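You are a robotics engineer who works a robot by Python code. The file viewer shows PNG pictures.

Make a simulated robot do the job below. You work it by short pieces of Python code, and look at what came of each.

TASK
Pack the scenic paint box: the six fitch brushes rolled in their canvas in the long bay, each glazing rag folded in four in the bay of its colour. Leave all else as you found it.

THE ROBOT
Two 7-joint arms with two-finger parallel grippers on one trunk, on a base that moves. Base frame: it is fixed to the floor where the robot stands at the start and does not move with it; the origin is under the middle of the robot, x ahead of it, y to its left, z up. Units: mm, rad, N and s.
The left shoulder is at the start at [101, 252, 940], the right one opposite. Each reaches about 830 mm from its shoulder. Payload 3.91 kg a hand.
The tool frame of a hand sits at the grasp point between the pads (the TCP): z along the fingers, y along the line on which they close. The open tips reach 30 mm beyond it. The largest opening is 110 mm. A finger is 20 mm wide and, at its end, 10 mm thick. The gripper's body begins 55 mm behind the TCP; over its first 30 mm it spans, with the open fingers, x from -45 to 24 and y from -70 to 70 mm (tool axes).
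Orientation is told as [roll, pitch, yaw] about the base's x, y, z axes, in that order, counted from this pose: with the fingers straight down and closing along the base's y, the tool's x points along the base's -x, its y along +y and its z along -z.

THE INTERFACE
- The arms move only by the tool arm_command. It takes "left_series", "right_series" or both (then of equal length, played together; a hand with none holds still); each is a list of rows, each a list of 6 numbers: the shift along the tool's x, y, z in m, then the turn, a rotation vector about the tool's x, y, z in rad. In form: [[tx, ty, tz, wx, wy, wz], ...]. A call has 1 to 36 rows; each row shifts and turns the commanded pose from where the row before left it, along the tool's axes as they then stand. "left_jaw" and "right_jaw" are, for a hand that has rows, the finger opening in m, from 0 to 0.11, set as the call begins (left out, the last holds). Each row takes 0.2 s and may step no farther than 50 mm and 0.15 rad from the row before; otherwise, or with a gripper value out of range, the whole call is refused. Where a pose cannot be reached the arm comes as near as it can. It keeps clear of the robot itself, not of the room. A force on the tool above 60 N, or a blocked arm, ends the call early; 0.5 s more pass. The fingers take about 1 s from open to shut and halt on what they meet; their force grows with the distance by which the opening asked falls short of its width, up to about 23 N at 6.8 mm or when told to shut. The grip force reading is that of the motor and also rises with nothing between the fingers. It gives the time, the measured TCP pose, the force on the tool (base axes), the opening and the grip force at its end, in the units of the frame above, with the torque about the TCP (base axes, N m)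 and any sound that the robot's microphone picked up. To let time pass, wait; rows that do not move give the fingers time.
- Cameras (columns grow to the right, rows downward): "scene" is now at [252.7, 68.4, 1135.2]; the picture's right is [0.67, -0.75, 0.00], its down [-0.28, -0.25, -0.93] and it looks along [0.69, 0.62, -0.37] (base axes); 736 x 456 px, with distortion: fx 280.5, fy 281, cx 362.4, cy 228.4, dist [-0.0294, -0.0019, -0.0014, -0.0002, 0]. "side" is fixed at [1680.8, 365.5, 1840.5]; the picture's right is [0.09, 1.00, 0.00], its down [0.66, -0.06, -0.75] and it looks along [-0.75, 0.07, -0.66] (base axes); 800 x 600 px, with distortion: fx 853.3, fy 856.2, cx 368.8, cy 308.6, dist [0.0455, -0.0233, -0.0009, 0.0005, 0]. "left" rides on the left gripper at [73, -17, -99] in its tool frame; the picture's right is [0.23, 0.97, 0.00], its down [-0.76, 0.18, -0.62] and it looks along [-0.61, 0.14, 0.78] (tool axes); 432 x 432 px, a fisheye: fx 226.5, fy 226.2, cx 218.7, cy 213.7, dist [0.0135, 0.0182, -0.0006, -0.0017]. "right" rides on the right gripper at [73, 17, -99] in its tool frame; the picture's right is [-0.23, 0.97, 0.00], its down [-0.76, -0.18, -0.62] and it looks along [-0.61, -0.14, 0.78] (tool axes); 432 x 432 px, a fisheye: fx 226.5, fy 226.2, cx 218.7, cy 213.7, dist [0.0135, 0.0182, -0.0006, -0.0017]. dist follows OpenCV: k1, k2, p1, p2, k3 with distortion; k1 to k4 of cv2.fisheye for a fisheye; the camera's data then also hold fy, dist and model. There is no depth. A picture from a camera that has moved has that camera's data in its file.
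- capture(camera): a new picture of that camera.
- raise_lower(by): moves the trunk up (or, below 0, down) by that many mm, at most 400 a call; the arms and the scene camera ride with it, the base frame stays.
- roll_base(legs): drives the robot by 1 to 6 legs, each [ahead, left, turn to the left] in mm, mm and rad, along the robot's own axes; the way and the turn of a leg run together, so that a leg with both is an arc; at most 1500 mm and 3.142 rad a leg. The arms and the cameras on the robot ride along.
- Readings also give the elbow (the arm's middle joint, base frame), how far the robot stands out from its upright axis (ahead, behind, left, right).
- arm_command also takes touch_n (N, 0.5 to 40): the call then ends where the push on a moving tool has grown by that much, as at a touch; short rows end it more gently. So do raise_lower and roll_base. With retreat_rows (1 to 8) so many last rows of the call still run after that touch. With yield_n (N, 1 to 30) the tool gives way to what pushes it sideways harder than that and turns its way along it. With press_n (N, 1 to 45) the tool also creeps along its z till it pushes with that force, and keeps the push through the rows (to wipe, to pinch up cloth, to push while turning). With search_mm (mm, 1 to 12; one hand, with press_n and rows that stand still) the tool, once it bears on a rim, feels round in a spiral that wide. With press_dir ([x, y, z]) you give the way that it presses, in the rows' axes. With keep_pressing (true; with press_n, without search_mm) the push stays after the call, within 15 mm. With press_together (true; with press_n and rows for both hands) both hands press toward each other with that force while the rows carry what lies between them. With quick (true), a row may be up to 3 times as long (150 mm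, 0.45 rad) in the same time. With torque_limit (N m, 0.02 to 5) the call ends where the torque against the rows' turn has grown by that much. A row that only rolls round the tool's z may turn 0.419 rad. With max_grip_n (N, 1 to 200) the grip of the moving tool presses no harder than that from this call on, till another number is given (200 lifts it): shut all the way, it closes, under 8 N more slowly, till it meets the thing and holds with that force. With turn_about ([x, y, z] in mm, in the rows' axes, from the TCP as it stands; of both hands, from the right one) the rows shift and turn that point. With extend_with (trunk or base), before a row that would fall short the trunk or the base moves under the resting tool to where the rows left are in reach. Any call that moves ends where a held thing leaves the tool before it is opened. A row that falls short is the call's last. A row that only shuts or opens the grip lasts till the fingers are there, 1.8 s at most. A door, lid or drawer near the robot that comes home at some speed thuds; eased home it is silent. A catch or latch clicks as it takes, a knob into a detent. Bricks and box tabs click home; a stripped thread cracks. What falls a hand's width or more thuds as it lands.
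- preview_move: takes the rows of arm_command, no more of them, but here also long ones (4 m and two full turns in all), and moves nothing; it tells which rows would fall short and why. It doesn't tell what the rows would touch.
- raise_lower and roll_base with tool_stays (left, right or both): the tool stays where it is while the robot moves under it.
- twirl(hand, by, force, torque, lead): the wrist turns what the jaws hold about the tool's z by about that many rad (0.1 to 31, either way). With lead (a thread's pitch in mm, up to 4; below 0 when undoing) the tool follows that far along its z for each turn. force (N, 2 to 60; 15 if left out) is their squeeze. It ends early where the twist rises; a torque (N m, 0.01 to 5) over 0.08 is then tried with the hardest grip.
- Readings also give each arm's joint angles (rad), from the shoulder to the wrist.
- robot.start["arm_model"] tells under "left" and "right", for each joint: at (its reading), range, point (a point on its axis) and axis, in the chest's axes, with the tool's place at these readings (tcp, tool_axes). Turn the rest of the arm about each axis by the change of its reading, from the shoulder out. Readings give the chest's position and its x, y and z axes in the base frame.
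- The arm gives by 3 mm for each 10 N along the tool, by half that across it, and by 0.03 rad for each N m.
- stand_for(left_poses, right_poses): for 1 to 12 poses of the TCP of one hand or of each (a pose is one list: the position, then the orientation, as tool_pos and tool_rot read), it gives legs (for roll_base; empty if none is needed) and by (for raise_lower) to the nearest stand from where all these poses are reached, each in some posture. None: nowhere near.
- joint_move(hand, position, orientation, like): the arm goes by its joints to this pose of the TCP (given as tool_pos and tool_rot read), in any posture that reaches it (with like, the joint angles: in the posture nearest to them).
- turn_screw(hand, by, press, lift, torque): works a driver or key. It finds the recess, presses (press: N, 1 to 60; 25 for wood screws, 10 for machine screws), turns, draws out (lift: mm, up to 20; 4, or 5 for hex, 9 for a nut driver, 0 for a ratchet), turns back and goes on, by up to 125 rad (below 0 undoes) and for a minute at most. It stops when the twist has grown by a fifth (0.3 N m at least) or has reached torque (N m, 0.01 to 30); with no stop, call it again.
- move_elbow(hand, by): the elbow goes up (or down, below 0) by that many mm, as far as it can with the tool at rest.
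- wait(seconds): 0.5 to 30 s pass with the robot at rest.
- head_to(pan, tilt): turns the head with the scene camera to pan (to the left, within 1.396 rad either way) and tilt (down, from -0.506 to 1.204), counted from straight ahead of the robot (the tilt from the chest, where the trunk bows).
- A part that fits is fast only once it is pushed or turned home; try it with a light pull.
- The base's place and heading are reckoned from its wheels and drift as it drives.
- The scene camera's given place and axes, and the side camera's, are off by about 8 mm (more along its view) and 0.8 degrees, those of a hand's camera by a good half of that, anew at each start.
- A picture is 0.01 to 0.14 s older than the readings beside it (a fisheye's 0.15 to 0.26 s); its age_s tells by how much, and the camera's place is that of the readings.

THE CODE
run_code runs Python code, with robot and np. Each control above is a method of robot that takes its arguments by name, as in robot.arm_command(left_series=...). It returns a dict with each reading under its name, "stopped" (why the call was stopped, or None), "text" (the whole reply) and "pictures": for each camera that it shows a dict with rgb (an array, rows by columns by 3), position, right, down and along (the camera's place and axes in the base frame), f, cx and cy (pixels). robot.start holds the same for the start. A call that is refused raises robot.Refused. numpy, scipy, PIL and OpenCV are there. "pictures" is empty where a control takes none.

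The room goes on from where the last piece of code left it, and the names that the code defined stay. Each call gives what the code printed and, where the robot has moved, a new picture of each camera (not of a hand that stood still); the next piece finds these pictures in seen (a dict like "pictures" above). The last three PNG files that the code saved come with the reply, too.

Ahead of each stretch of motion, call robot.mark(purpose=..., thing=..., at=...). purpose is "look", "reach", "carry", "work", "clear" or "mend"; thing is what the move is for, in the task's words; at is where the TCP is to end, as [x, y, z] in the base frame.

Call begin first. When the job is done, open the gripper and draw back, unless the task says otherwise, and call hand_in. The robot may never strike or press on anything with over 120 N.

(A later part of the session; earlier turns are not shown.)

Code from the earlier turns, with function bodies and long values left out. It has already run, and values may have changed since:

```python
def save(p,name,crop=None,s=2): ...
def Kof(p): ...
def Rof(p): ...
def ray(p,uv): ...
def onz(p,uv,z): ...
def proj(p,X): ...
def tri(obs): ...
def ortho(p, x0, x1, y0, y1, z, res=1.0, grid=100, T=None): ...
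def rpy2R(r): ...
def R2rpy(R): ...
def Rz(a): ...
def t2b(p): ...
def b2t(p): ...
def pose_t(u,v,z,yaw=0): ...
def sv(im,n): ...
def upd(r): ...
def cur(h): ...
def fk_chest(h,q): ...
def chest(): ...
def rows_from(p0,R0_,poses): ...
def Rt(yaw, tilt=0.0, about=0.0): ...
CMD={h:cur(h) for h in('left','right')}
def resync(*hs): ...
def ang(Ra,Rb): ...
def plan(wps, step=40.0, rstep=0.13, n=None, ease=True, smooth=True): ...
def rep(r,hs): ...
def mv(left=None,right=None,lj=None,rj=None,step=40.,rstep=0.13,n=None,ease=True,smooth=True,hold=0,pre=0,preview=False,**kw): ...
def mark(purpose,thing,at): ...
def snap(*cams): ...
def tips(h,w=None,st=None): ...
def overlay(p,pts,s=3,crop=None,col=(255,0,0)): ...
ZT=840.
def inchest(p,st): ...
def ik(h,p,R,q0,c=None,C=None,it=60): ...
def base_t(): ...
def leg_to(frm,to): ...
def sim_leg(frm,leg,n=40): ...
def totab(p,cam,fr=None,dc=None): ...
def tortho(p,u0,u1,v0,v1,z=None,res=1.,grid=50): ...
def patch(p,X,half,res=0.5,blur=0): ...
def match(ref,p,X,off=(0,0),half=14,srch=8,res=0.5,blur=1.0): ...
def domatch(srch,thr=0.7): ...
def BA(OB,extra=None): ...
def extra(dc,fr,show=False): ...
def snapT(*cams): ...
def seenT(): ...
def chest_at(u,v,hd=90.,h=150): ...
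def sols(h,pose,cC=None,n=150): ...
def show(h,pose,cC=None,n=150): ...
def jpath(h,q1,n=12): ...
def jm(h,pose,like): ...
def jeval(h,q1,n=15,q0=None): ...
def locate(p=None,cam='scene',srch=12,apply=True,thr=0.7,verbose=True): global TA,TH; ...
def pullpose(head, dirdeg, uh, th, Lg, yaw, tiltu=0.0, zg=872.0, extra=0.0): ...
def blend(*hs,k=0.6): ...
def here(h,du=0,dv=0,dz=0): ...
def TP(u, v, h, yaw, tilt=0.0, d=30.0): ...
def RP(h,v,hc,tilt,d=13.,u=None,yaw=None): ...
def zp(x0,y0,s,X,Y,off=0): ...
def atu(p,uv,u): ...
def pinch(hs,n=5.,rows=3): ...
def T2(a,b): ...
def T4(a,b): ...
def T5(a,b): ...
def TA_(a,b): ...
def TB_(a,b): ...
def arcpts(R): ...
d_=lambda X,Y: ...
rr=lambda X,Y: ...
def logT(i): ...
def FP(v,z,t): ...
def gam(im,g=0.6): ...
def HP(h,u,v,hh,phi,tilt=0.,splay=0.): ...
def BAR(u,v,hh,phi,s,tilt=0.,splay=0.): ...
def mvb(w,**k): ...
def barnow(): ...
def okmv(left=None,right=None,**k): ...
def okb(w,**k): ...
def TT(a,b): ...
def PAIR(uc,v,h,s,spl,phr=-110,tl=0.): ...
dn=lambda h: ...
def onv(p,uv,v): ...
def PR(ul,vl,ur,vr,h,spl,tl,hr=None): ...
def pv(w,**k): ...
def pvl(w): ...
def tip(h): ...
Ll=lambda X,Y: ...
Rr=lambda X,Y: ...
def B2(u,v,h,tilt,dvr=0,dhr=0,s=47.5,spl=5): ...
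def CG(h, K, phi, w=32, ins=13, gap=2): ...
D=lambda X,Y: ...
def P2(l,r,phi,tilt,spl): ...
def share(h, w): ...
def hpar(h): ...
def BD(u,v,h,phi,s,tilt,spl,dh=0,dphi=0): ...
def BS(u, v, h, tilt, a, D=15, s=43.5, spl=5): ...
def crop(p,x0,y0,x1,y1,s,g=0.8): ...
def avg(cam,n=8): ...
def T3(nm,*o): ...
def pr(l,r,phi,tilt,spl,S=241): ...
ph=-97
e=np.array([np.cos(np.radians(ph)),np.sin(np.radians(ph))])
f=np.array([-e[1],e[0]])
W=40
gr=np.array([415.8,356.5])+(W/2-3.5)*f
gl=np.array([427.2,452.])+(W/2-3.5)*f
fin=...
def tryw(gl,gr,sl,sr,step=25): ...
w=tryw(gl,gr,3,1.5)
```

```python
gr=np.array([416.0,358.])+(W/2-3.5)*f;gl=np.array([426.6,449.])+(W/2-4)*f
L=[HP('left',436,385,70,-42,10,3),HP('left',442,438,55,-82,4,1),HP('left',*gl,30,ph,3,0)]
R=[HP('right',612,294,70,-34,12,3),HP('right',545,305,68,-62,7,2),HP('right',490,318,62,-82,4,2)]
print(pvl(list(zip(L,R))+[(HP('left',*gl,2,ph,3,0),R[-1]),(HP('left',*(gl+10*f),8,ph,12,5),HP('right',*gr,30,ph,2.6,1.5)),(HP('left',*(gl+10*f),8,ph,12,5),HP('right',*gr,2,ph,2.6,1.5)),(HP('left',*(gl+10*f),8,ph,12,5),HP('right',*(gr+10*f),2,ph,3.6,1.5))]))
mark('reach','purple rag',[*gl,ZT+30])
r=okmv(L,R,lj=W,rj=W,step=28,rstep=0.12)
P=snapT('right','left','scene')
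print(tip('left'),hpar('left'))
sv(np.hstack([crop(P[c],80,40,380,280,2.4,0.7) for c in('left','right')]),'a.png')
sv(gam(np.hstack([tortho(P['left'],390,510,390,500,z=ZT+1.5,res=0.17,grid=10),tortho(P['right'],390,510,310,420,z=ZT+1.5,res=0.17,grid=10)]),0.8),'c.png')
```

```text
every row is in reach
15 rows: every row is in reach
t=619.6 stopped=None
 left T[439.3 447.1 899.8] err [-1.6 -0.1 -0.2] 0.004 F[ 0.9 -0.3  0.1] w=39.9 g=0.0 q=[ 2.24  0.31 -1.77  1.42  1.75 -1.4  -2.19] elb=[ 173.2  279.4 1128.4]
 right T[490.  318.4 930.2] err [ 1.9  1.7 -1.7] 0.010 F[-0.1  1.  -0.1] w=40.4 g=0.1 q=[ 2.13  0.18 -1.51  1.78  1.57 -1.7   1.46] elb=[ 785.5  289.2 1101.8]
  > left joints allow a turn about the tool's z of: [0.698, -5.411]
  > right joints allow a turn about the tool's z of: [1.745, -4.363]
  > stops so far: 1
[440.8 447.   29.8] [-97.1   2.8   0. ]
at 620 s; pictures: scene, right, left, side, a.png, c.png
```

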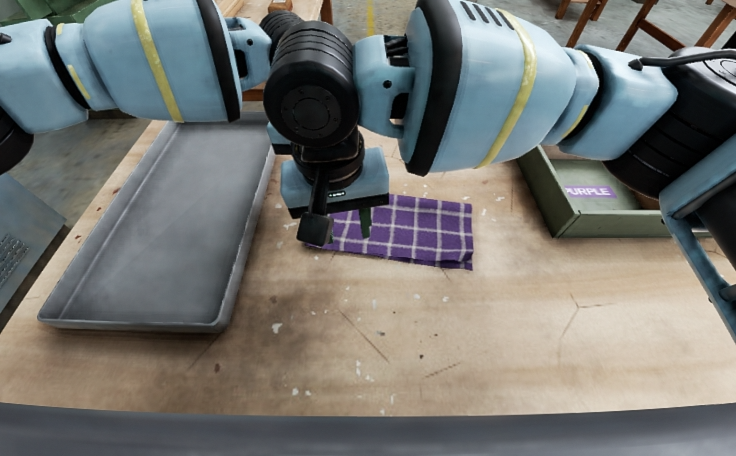

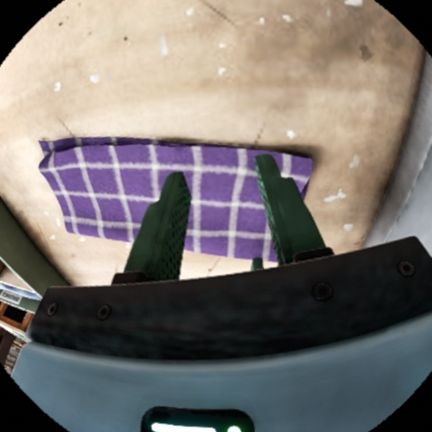

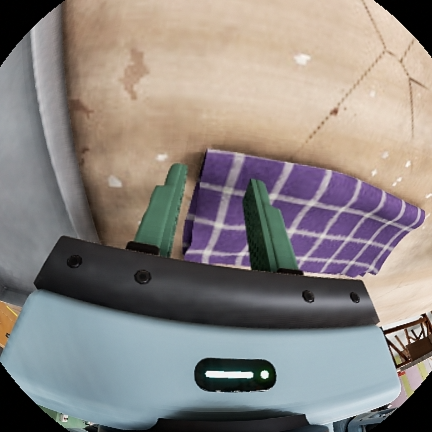

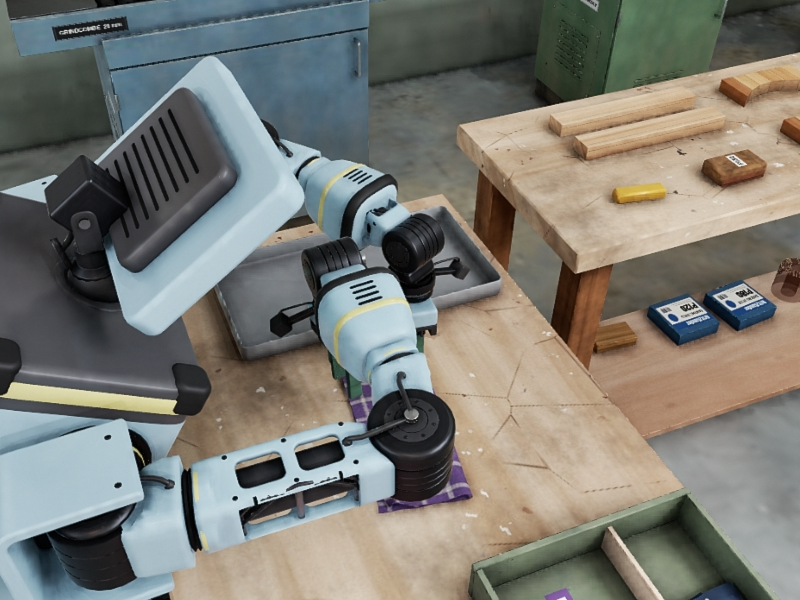

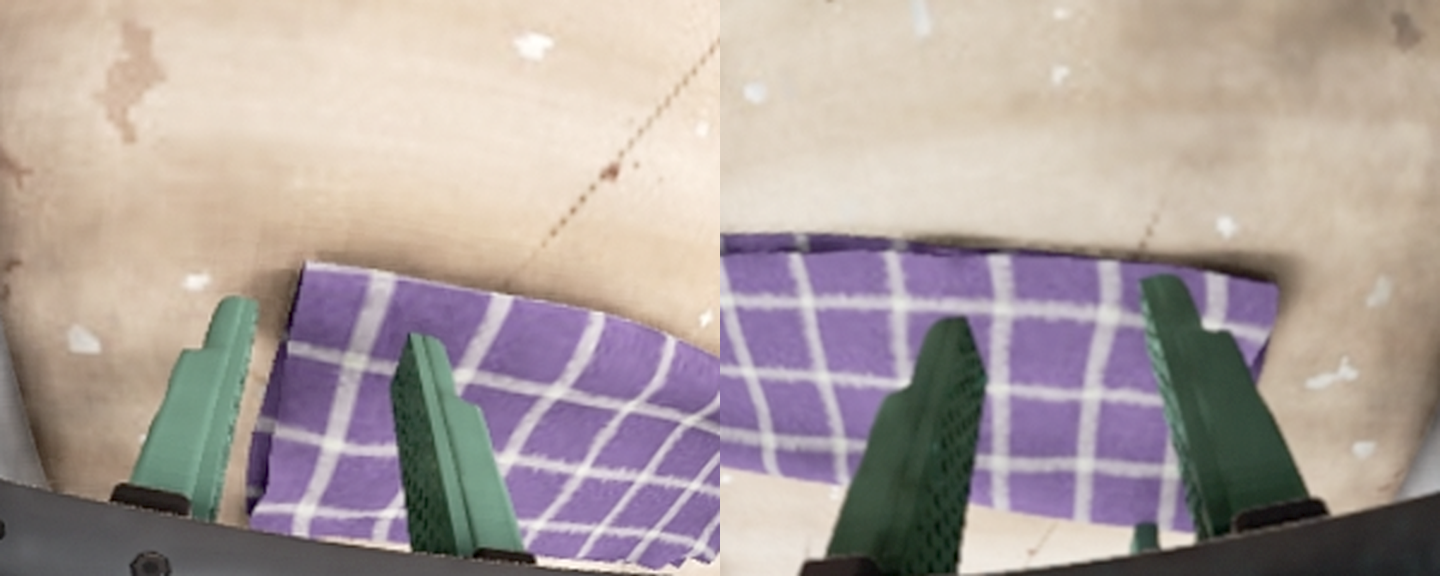

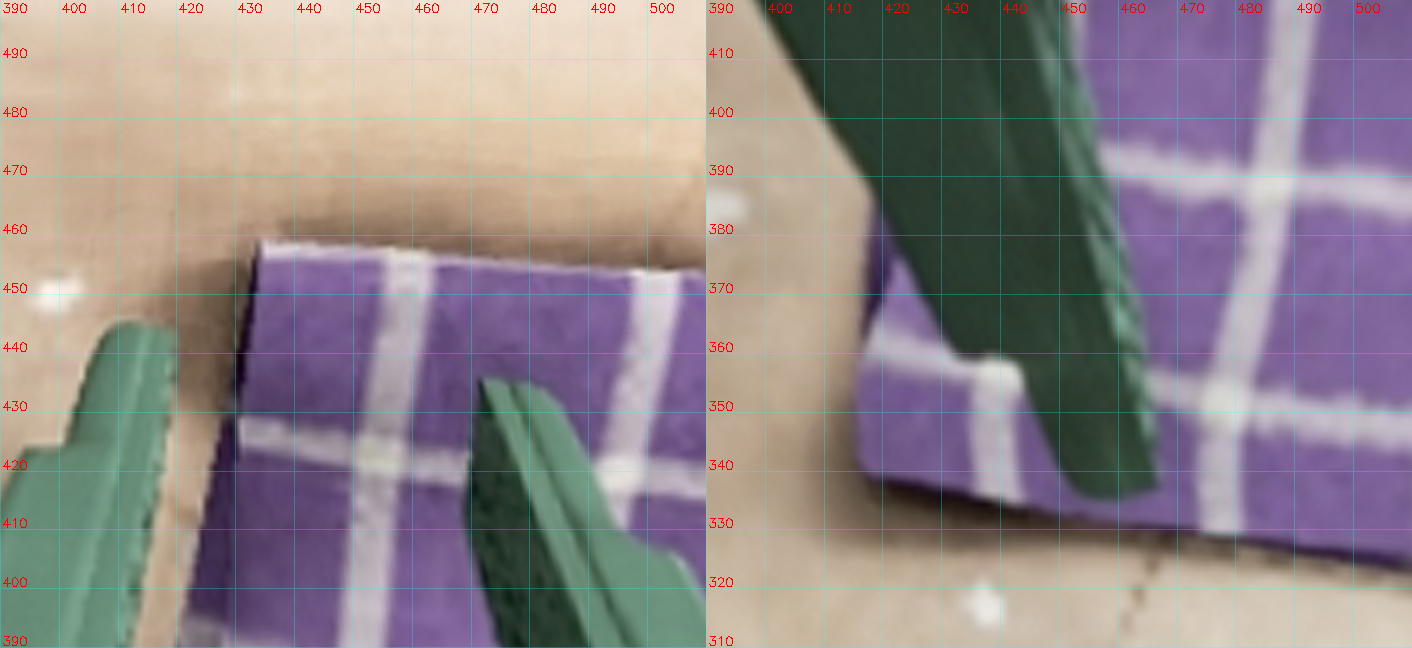

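```python
gl=np.array([444.8,443.])
print(pvl([(HP('left',*gl,2,ph,3,0),CMD['right']),(HP('left',*(gl+10*f),8,ph,12,5),HP('right',*gr,30,ph,2.6,1.5)),(HP('left',*(gl+10*f),8,ph,12,5),HP('right',*gr,2,ph,2.6,1.5)),(HP('left',*(gl+10*f),8,ph,12,5),HP('right',*(gr+10*f),2,ph,3.6,1.5))]))
resync('left')
mark('reach','purple rag',[*gl,ZT+2])
r=mv(left=[HP('left',*gl,18,ph,3.4,0),HP('left',*gl,4,ph,3.4,0)],n=3)
r=mv(left=[],hold=3,press_n=12.)
print(tip('left'),hpar('left'),share('left',W))
P=snapT('left')
sv(crop(P['left'],130,110,310,250,6,0.8),'a.png')
```

```text
every row is in reach
t=620.6 stopped=None
 left T[443.5 442.1 874.6] err [ 0.5 -1.2  0.7] 0.006 F[ 0.2 -0.3 -0.6] w=39.9 g=0.1 q=[ 2.19  0.31 -1.78  1.43  1.72 -1.35 -2.16] elb=[ 172.3  281.8 1109.9]
  > left joints allow a turn about the tool's z of: [0.698, -5.411]
  > stops so far: 1
t=621.4 stopped=None
 left T[444.9 442.4 872.9] err [ 1.8 -0.9 -1. ] 0.012 F[-1.2 -2.  13.3] w=40.1 g=0.4 q=[ 2.19  0.3  -1.78  1.43  1.7  -1.36 -2.16] elb=[ 177.   281.1 1109.5]
  > left joints allow a turn about the tool's z of: [0.698, -5.236]
  > stops so far: 1
  resync left
[446.3 442.2   2.9] [-96.7   2.8  -0.1] (13.3, -30.2, -0.9, array([-30. ,   3.5,  -1.4]))
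at 621 s; pictures: scene, left, side, a.png
```

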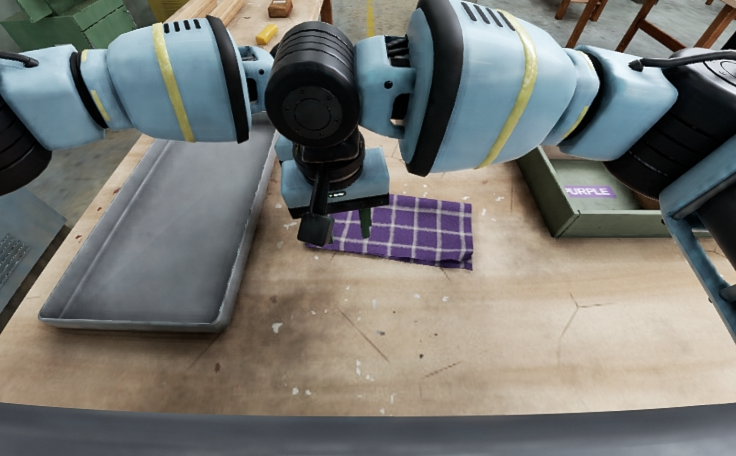

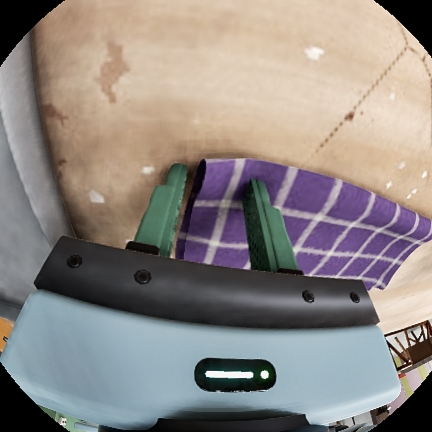

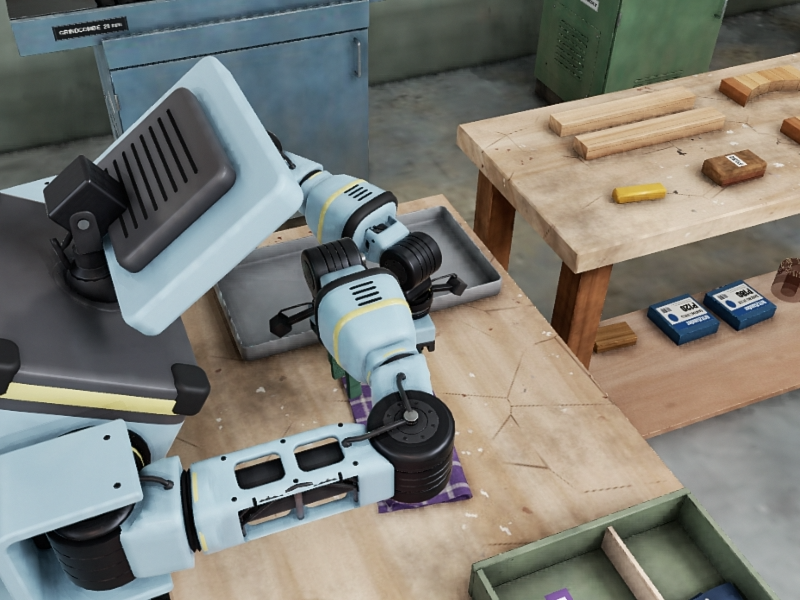

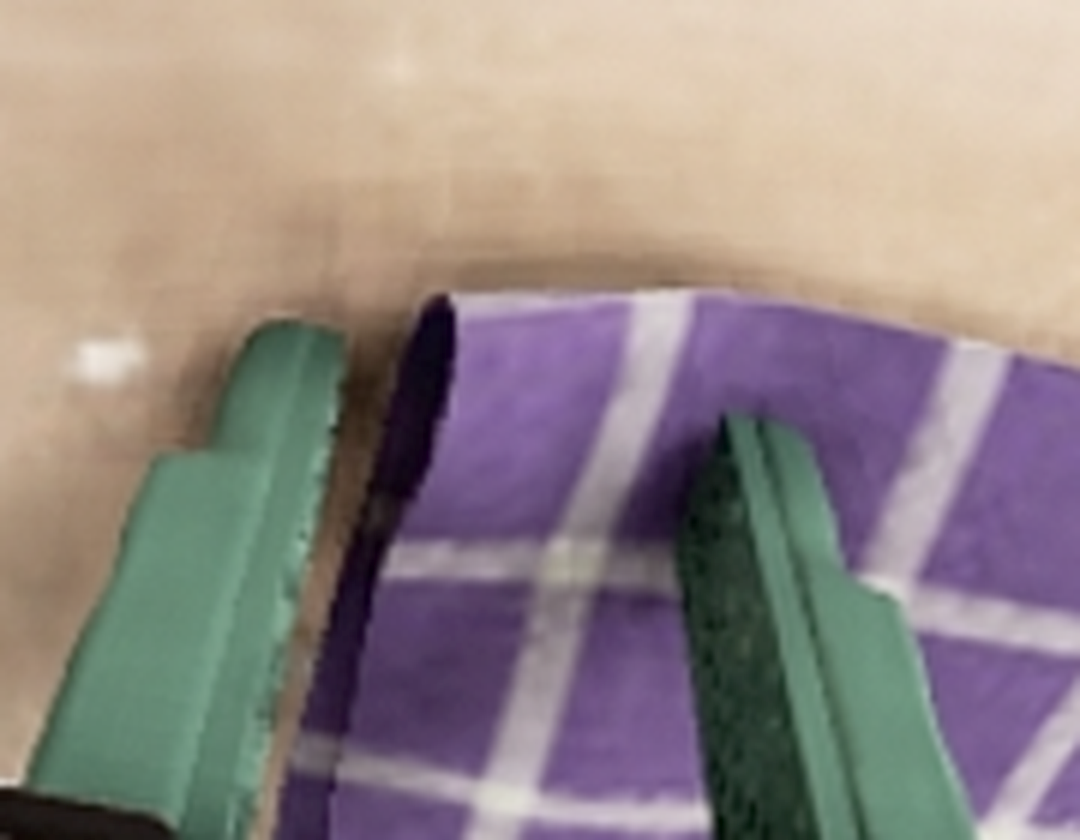

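```python
t=tip('left');a=hpar('left')
r=mv(left=[HP('left',*t,a[0],a[1]-1.2,0)],n=1,hold=2,press_n=14.)
s=share('left',W);print(tip('left'),hpar('left'),s)
if -22<s[1]<16:
    t=tip('left');a=hpar('left')
    r=mv(left=[HP('left',*(t[:2]+10*f),t[2],a[0],a[1]+1.2,0)],n=1,hold=3,press_n=13.,lj=0)
    print(tip('left'),hpar('left'))
P=snapT('left','right')
sv(np.hstack([crop(P['left'],130,110,310,250,4,0.8),crop(P['right'],170,120,350,260,4,0.8)]),'a.png')
```

```text
t=622.2 stopped=None
 left T[445.3 442.3 872.6] err [-0.2  0.  -0.3] 0.013 F[-1.8 -2.  13.5] w=39.9 g=0.0 q=[ 2.19  0.29 -1.79  1.42  1.7  -1.36 -2.15] elb=[ 179.8  281.4 1109.7]
  > left joints allow a turn about the tool's z of: [0.698, -5.236]
  > stops so far: 1
  resync left
[446.4 442.3   2.6] [-96.6   2.2  -0.2] (13.6, -6.7, -2.7, array([-6.6,  0.8, -0.3]))
t=623.2 stopped=None
 left T[456.6 442.2 871.1] err [ 2.   0.9 -1.5] 0.008 F[ 2.8  0.  13.2] w=3.8 g=22.7 q=[ 2.18  0.28 -1.77  1.41  1.71 -1.35 -2.16] elb=[ 184.2  283.4 1109. ]
  > left joints allow a turn about the tool's z of: [0.698, -5.236]
  > stops so far: 1
  resync left
[458.5 441.9   1.2] [-96.9   3.7   0.2]
at 623 s; pictures: scene, left, side, a.png
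```

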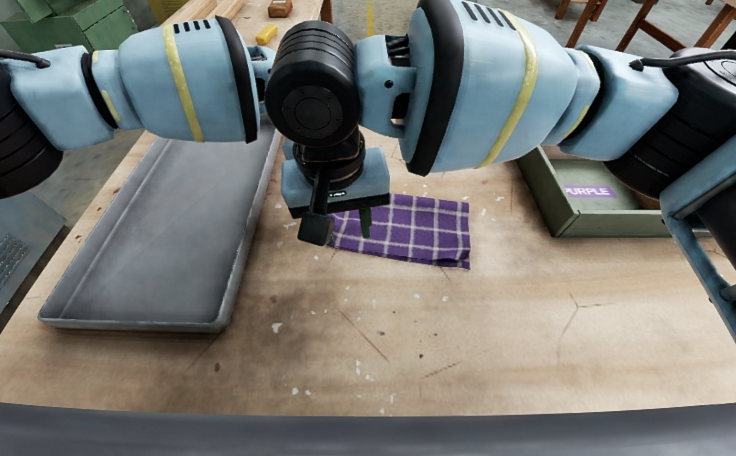

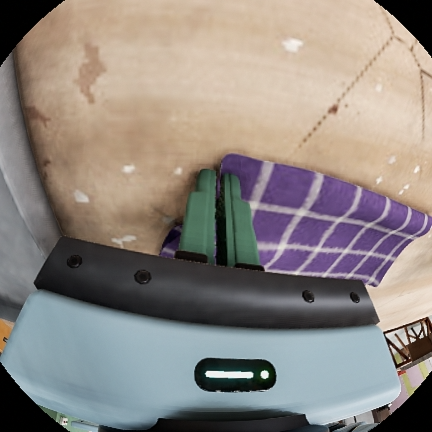

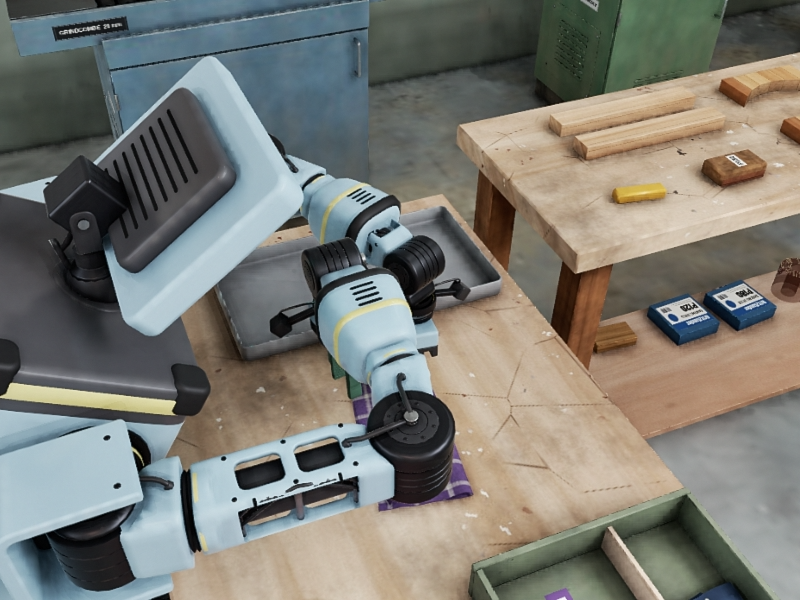

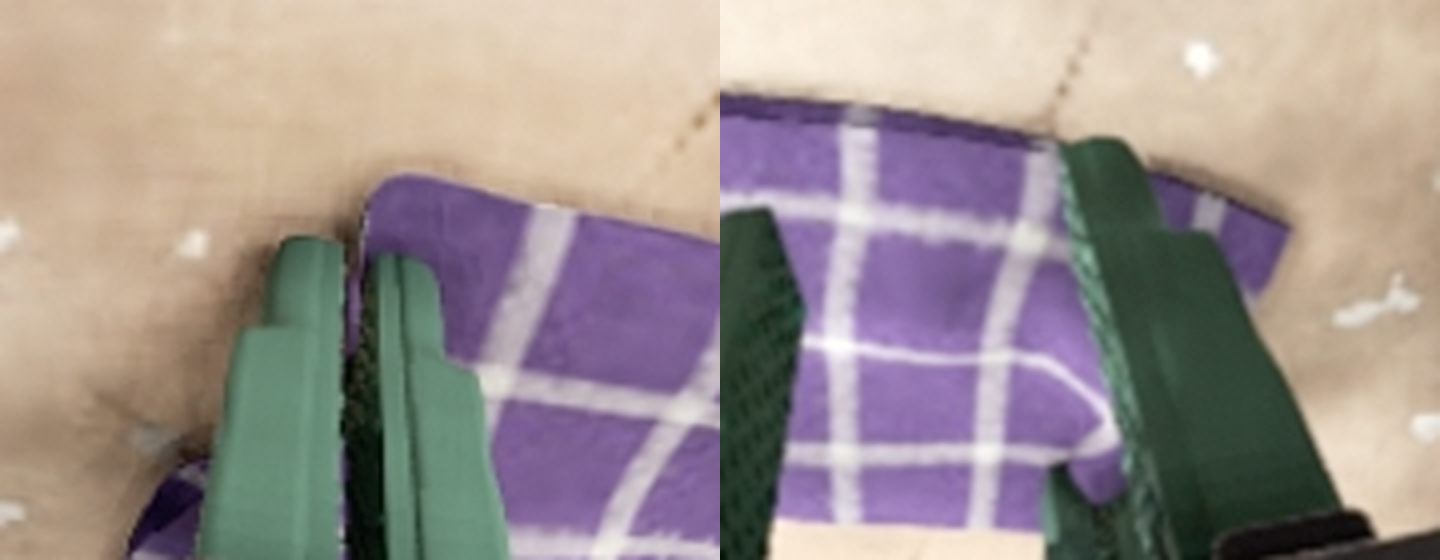

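```python
tl=tip('left')
L=[HP('left',tl[0],tl[1],5,ph,8,3),HP('left',tl[0],tl[1],8,ph,12,5.5)]
R=[HP('right',455,340,52,-92,3,2),HP('right',436,359,36,ph,2.4,1.5)]
print(pvl(list(zip(L,R))+[(L[-1],HP('right',436,359,2,ph,2.4,1.5)),(L[-1],HP('right',446,358,2,ph,3.6,1.5))]))
mark('reach','purple rag',[436,359,ZT+36])
resync()
r=okmv(L,R,step=18)
P=snapT('right','left','scene')
print(tip('right'),hpar('right'))
sv(np.hstack([crop(P[c],80,40,380,280,2.4,0.7) for c in('left','right')]),'a.png')
sv(gam(np.hstack([tortho(P['scene'],390,510,310,420,z=ZT+1.5,res=0.17,grid=10),tortho(P['right'],390,510,310,420,z=ZT+1.5,res=0.17,grid=10)]),0.7),'c.png')
```

```text
every row is in reach
6 rows: every row is in reach
t=624.8 stopped=None
 left T[451.8 444.6 872.8] err [-0.8 -1.  -4.4] 0.007 F[ 1.3 -1.1  3.7] w=3.8 g=23.5 q=[ 2.12  0.32 -1.7   1.33  1.82 -1.36 -2.29] elb=[ 174.   282.8 1089. ]
 right T[434.1 358.5 906.5] err [-0.6  0.2  0.5] 0.004 F[-0.4 -0.6  0.3] w=40.4 g=0.1 q=[ 2.08  0.01 -1.53  1.47  1.52 -1.66  1.58] elb=[ 727.5  289.3 1084.1]
  > left joints allow a turn about the tool's z of: [0.698, -4.887]
  > right joints allow a turn about the tool's z of: [1.222, -2.967]
  > stops so far: 1
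[435.4 359.3  36.5] [-97.1   2.4   1.7]
at 625 s; pictures: scene, right, left, side, a.png, c.png
```

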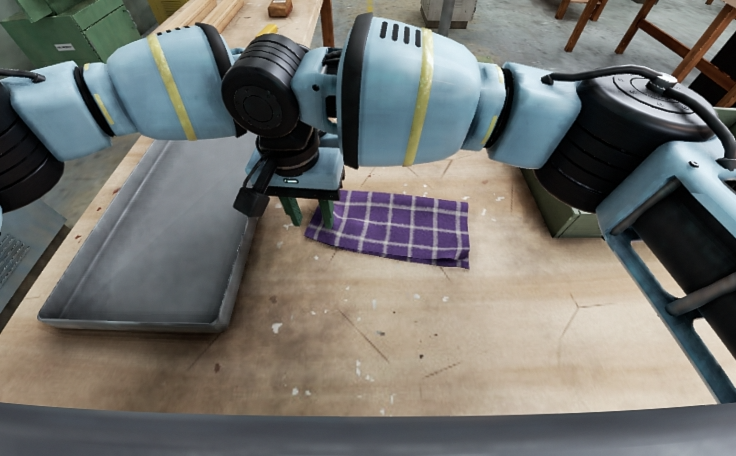

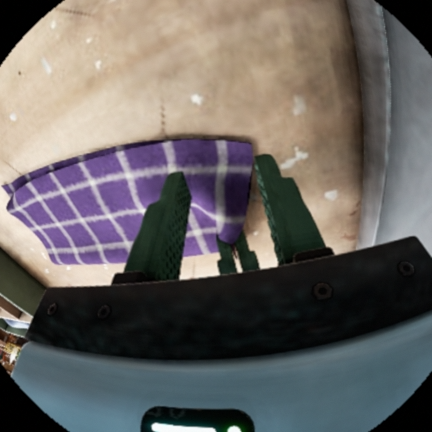

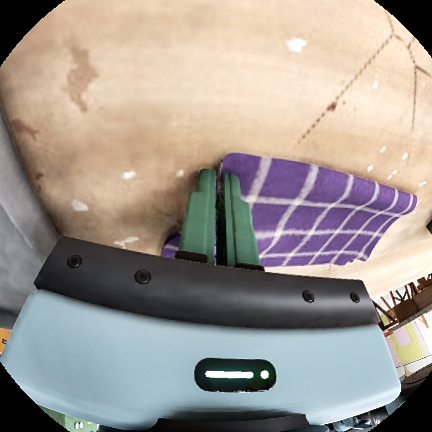

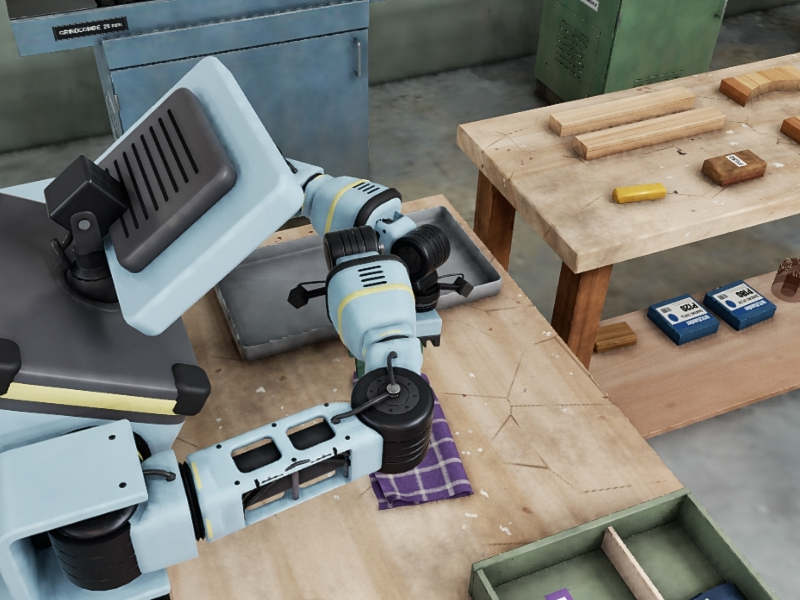

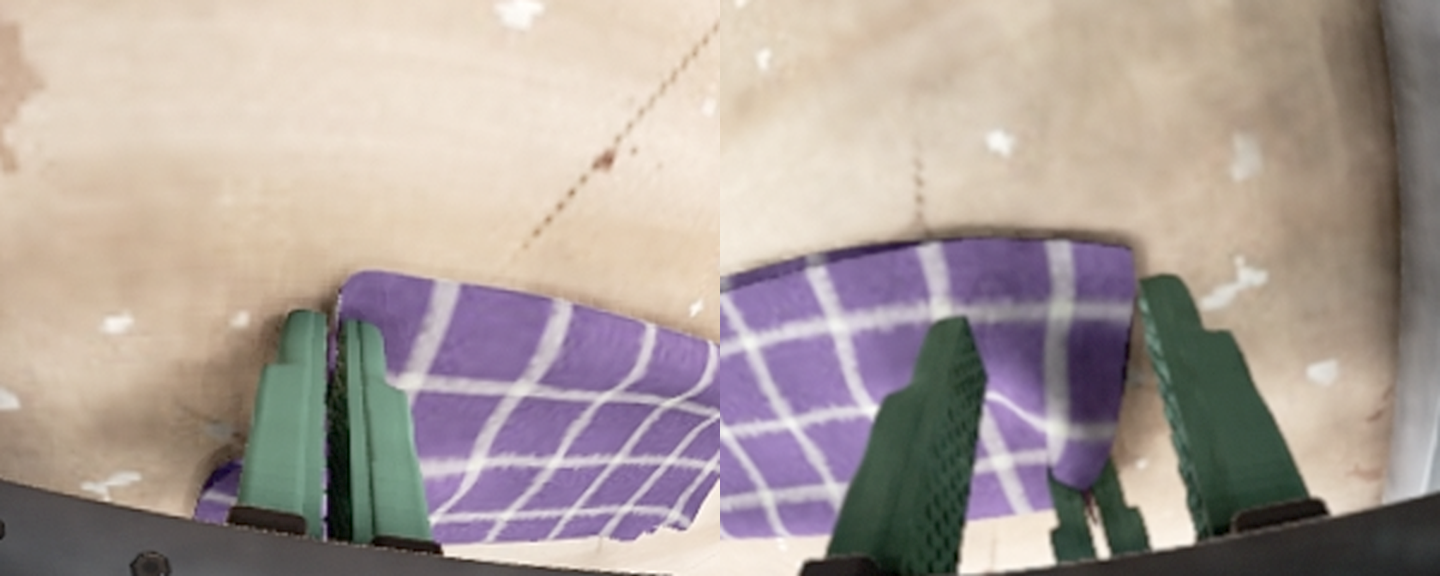

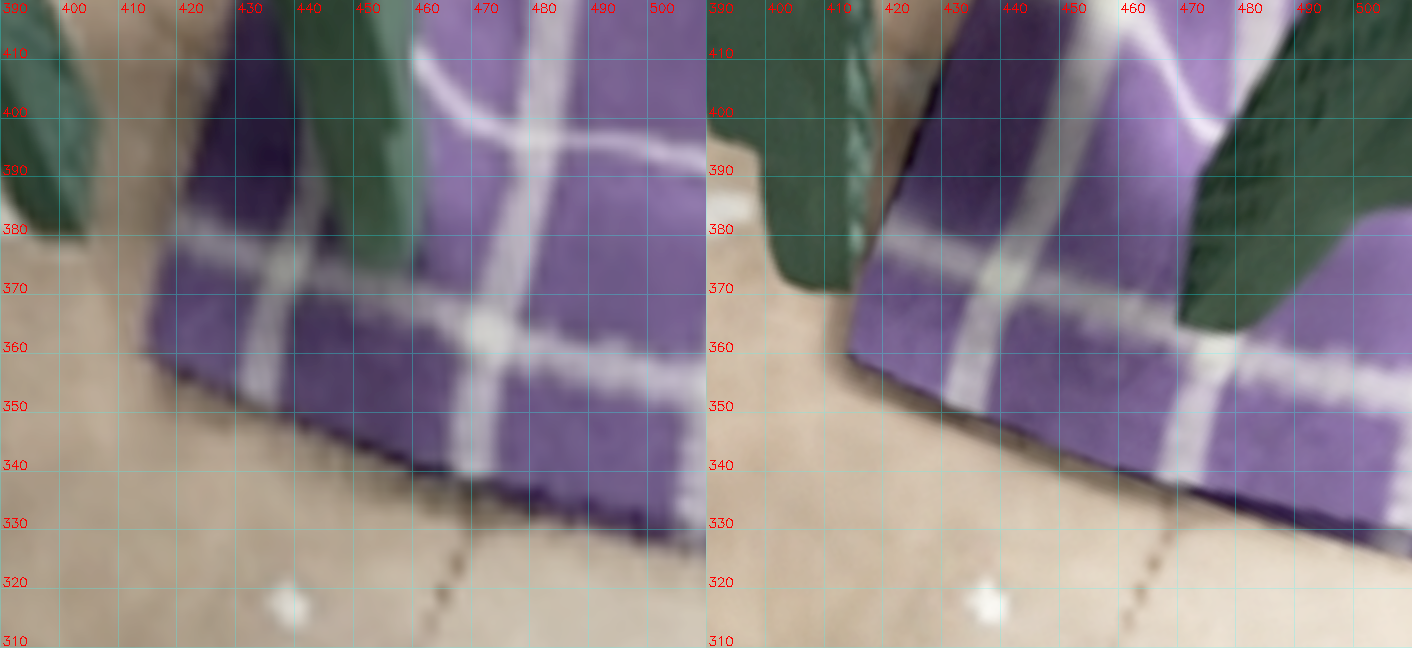

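```python
phr=-107
gr=CG('right',(414,359),phr,40,19,4);fr=np.array([-np.sin(np.radians(phr)),np.cos(np.radians(phr))])
tl=tip('left');print(tl,gr)
for lp,ls in((-101,14),(-103,18)):
    Lp=HP('left',tl[0],tl[1]+1,9,lp,13,ls)
    print(lp,ls,pvl([(Lp,HP('right',*gr,22,phr,2.3,1)),(Lp,HP('right',*gr,2,phr,2.3,1)),(Lp,HP('right',*(gr+10*fr),2,phr,3.6,1))]))
```

```text
[457.4 440.9   3.5] [434.9 372.5]
-101 14 every row is in reach
-103 18 every row is in reach
at 625 s; pictures: scene, side
```

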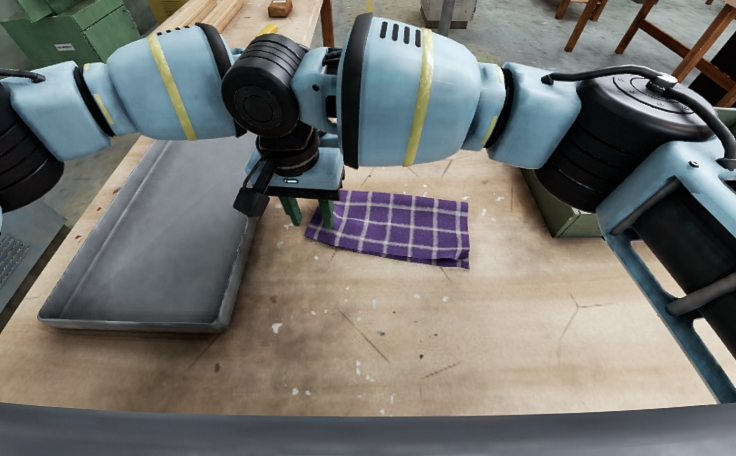

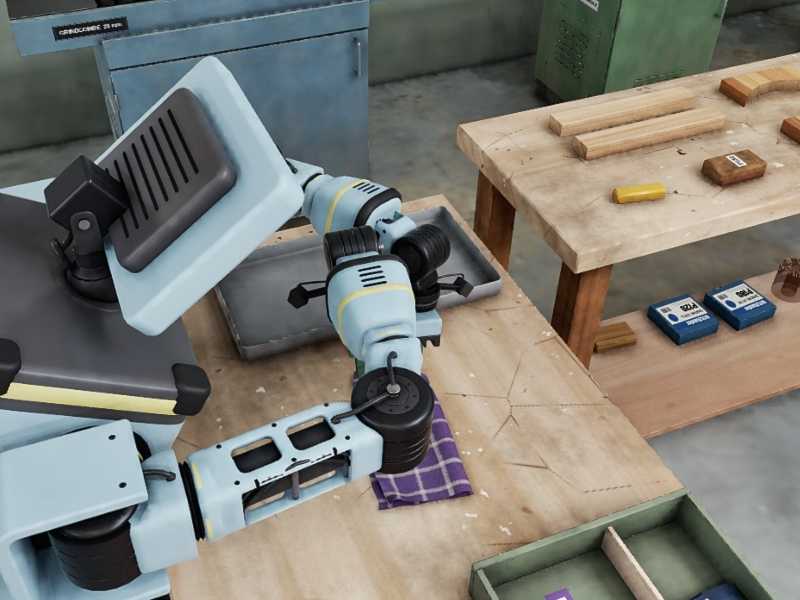

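```python
for ls in (9,11,14):
    Lp=HP('left',tl[0],tl[1]+1,8,-101,13,ls)
    t_=pvl([(Lp,HP('right',*gr,22,phr,2.3,1)),(Lp,HP('right',*gr,2,phr,2.3,1)),(Lp,HP('right',*(gr+12*fr),2,phr,3.6,1))])
    print(ls,t_)
    if 'every row' in t_: break
Lp=HP('left',tl[0],tl[1]+1,8,-101,13,ls+1)
resync()
mark('reach','purple rag',[*gr,ZT+16])
r=okmv([Lp,Lp],[HP('right',435,364,29,-102,2.3,1.3),HP('right',*gr,17,phr,2.3,1)],n=4)
P=snapT('right','left','scene')
print(tip('right'),hpar('right'))
sv(np.hstack([crop(P[c],130,110,310,250,4,0.7) for c in('left','right')]),'a.png')
sv(gam(np.hstack([tortho(P['scene'],390,510,310,420,z=ZT+1.5,res=0.17,grid=10),tortho(P['right'],390,510,310,420,z=ZT+1.5,res=0.17,grid=10)]),0.7),'c.png')
```

```text
9 every row is in reach
4 rows: every row is in reach
t=626.1 stopped=None
 left T[451.  449.8 875.4] err [-0.9  1.4 -1.4] 0.005 F[0.8 0.6 0.5] w=3.8 g=23.0 q=[ 2.11  0.28 -1.66  1.21  1.89 -1.47 -2.44] elb=[ 186.7  287.1 1084.7]
 right T[433.1 374.5 885.6] err [-0.5  2.1 -1.4] 0.007 F[ 0.1 -1.   1.2] w=40.4 g=0.0 q=[ 2.08 -0.   -1.56  1.39  1.53 -1.62  1.69] elb=[ 721.9  291.3 1076.6]
  > left joints allow a turn about the tool's z of: [0.524, -2.793]
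  > right joints allow a turn about the tool's z of: [1.222, -3.142]
  > stops so far: 1
[434.6 374.6  15.6] [-107.1    2.7    1. ]
at 626 s; pictures: scene, right, left, side, a.png, c.png
```

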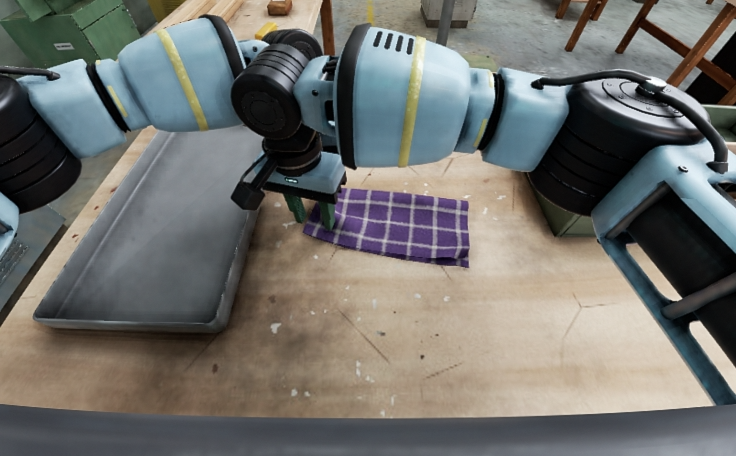

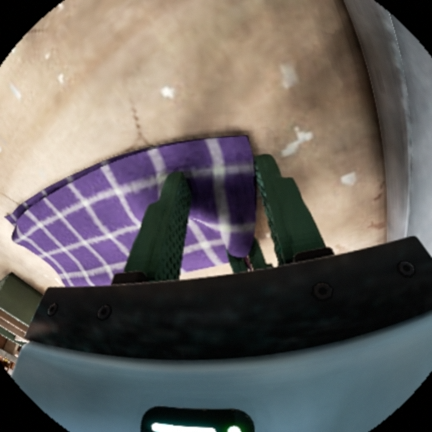

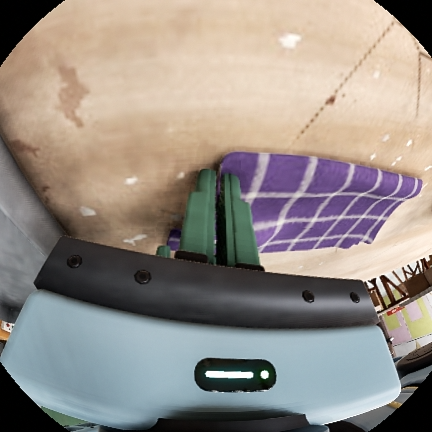

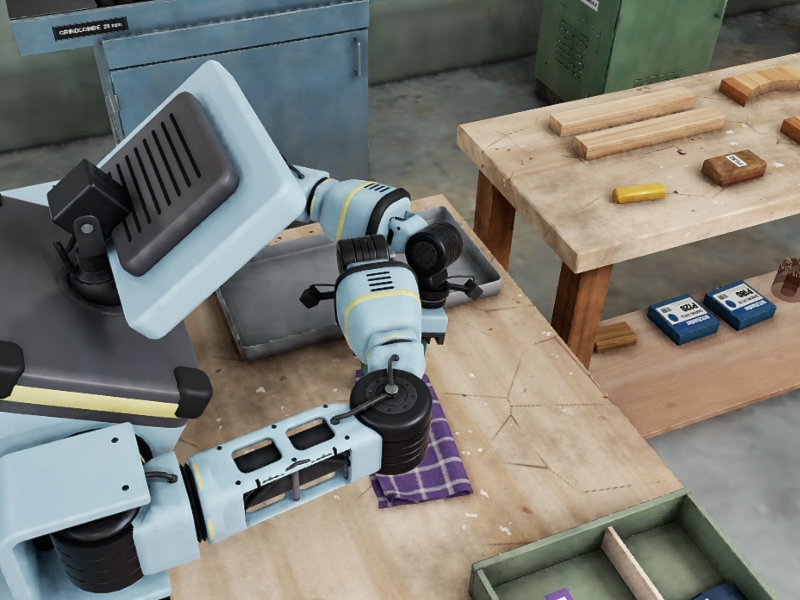

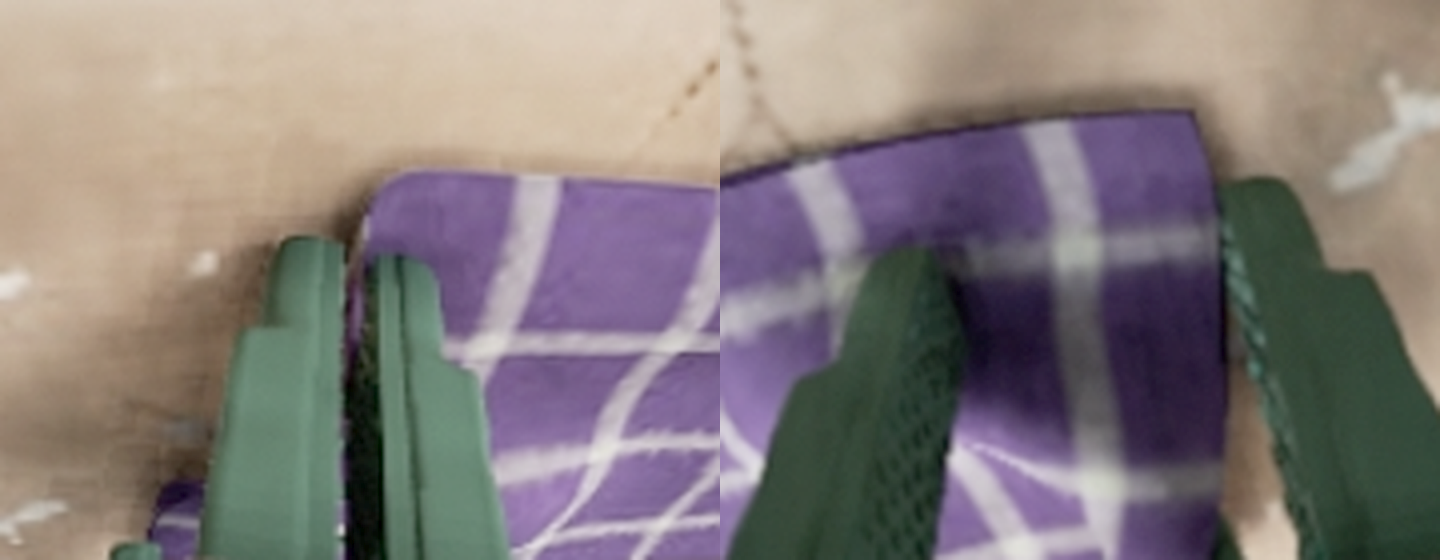

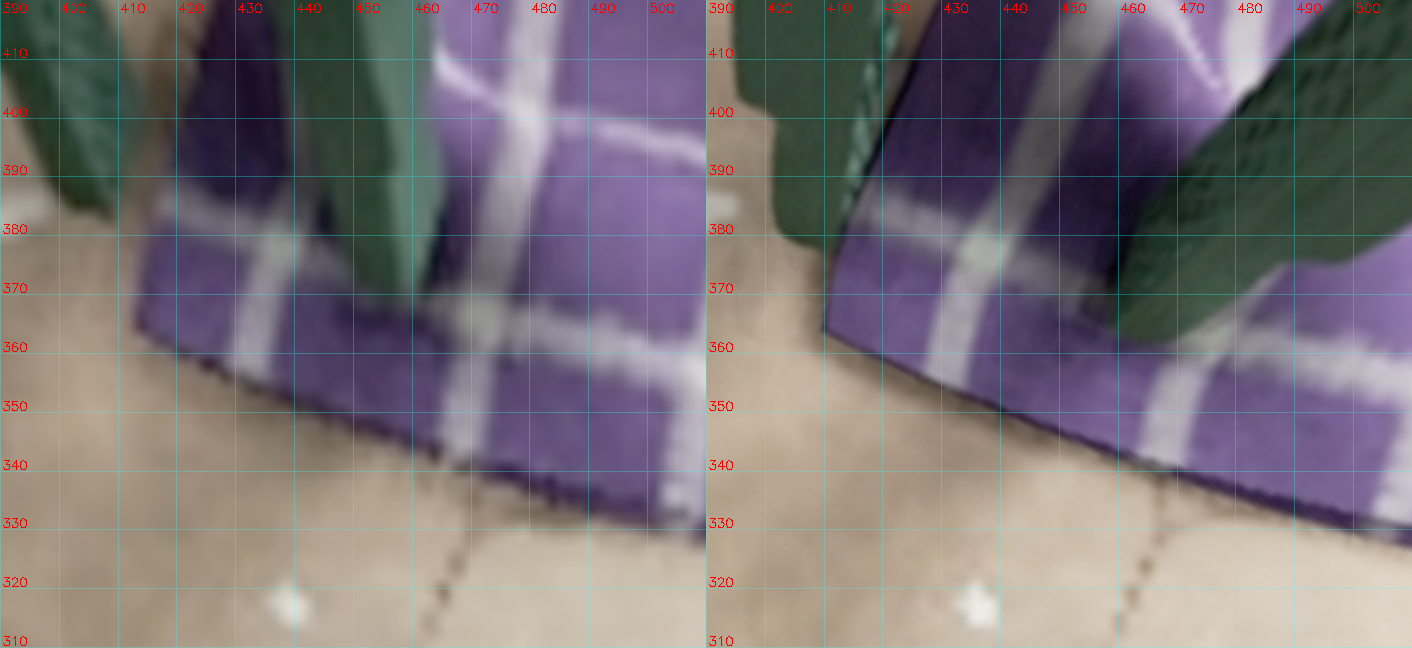

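```python
resync('right')
gr=np.array([430.2,376.])
mark('reach','purple rag',[*gr,ZT+2])
r=mv(right=[HP('right',*gr,11,phr,2.3,0.6),HP('right',*gr,4,phr,2.3,0.6)],n=2)
r=mv(right=[],hold=3,press_n=13.)
s=share('right',W);print(tip('right'),hpar('right'),s)
P=snapT('right')
sv(crop(P['right'],130,110,310,250,6,0.7),'a.png')
```

```text
t=627.1 stopped=None
 right T[428.  374.7 874.9] err [-0.9 -1.4  0.9] 0.009 F[-1.4 -4.3  2.3] w=40.4 g=0.1 q=[ 2.06 -0.01 -1.57  1.38  1.51 -1.6   1.69] elb=[ 720.3  287.9 1070.4]
  > right joints allow a turn about the tool's z of: [1.396, -3.142]
  > stops so far: 1
t=627.9 stopped=None
 right T[427.9 373.9 870.9] err [-1.1 -2.2 -3.1] 0.014 F[-0.4 -5.  11.3] w=40.8 g=0.3 q=[ 2.05 -0.02 -1.57  1.37  1.5  -1.59  1.68] elb=[ 718.8  290.2 1066.1]
  > right joints allow a turn about the tool's z of: [1.396, -3.316]
  > stops so far: 1
  resync right
[429.1 374.2   0.9] [-106.6    2.     1.2] (11.4, -6.3, -36.8, array([ 6.1, -1.8,  0.2]))
at 628 s; pictures: scene, right, side, a.png
```

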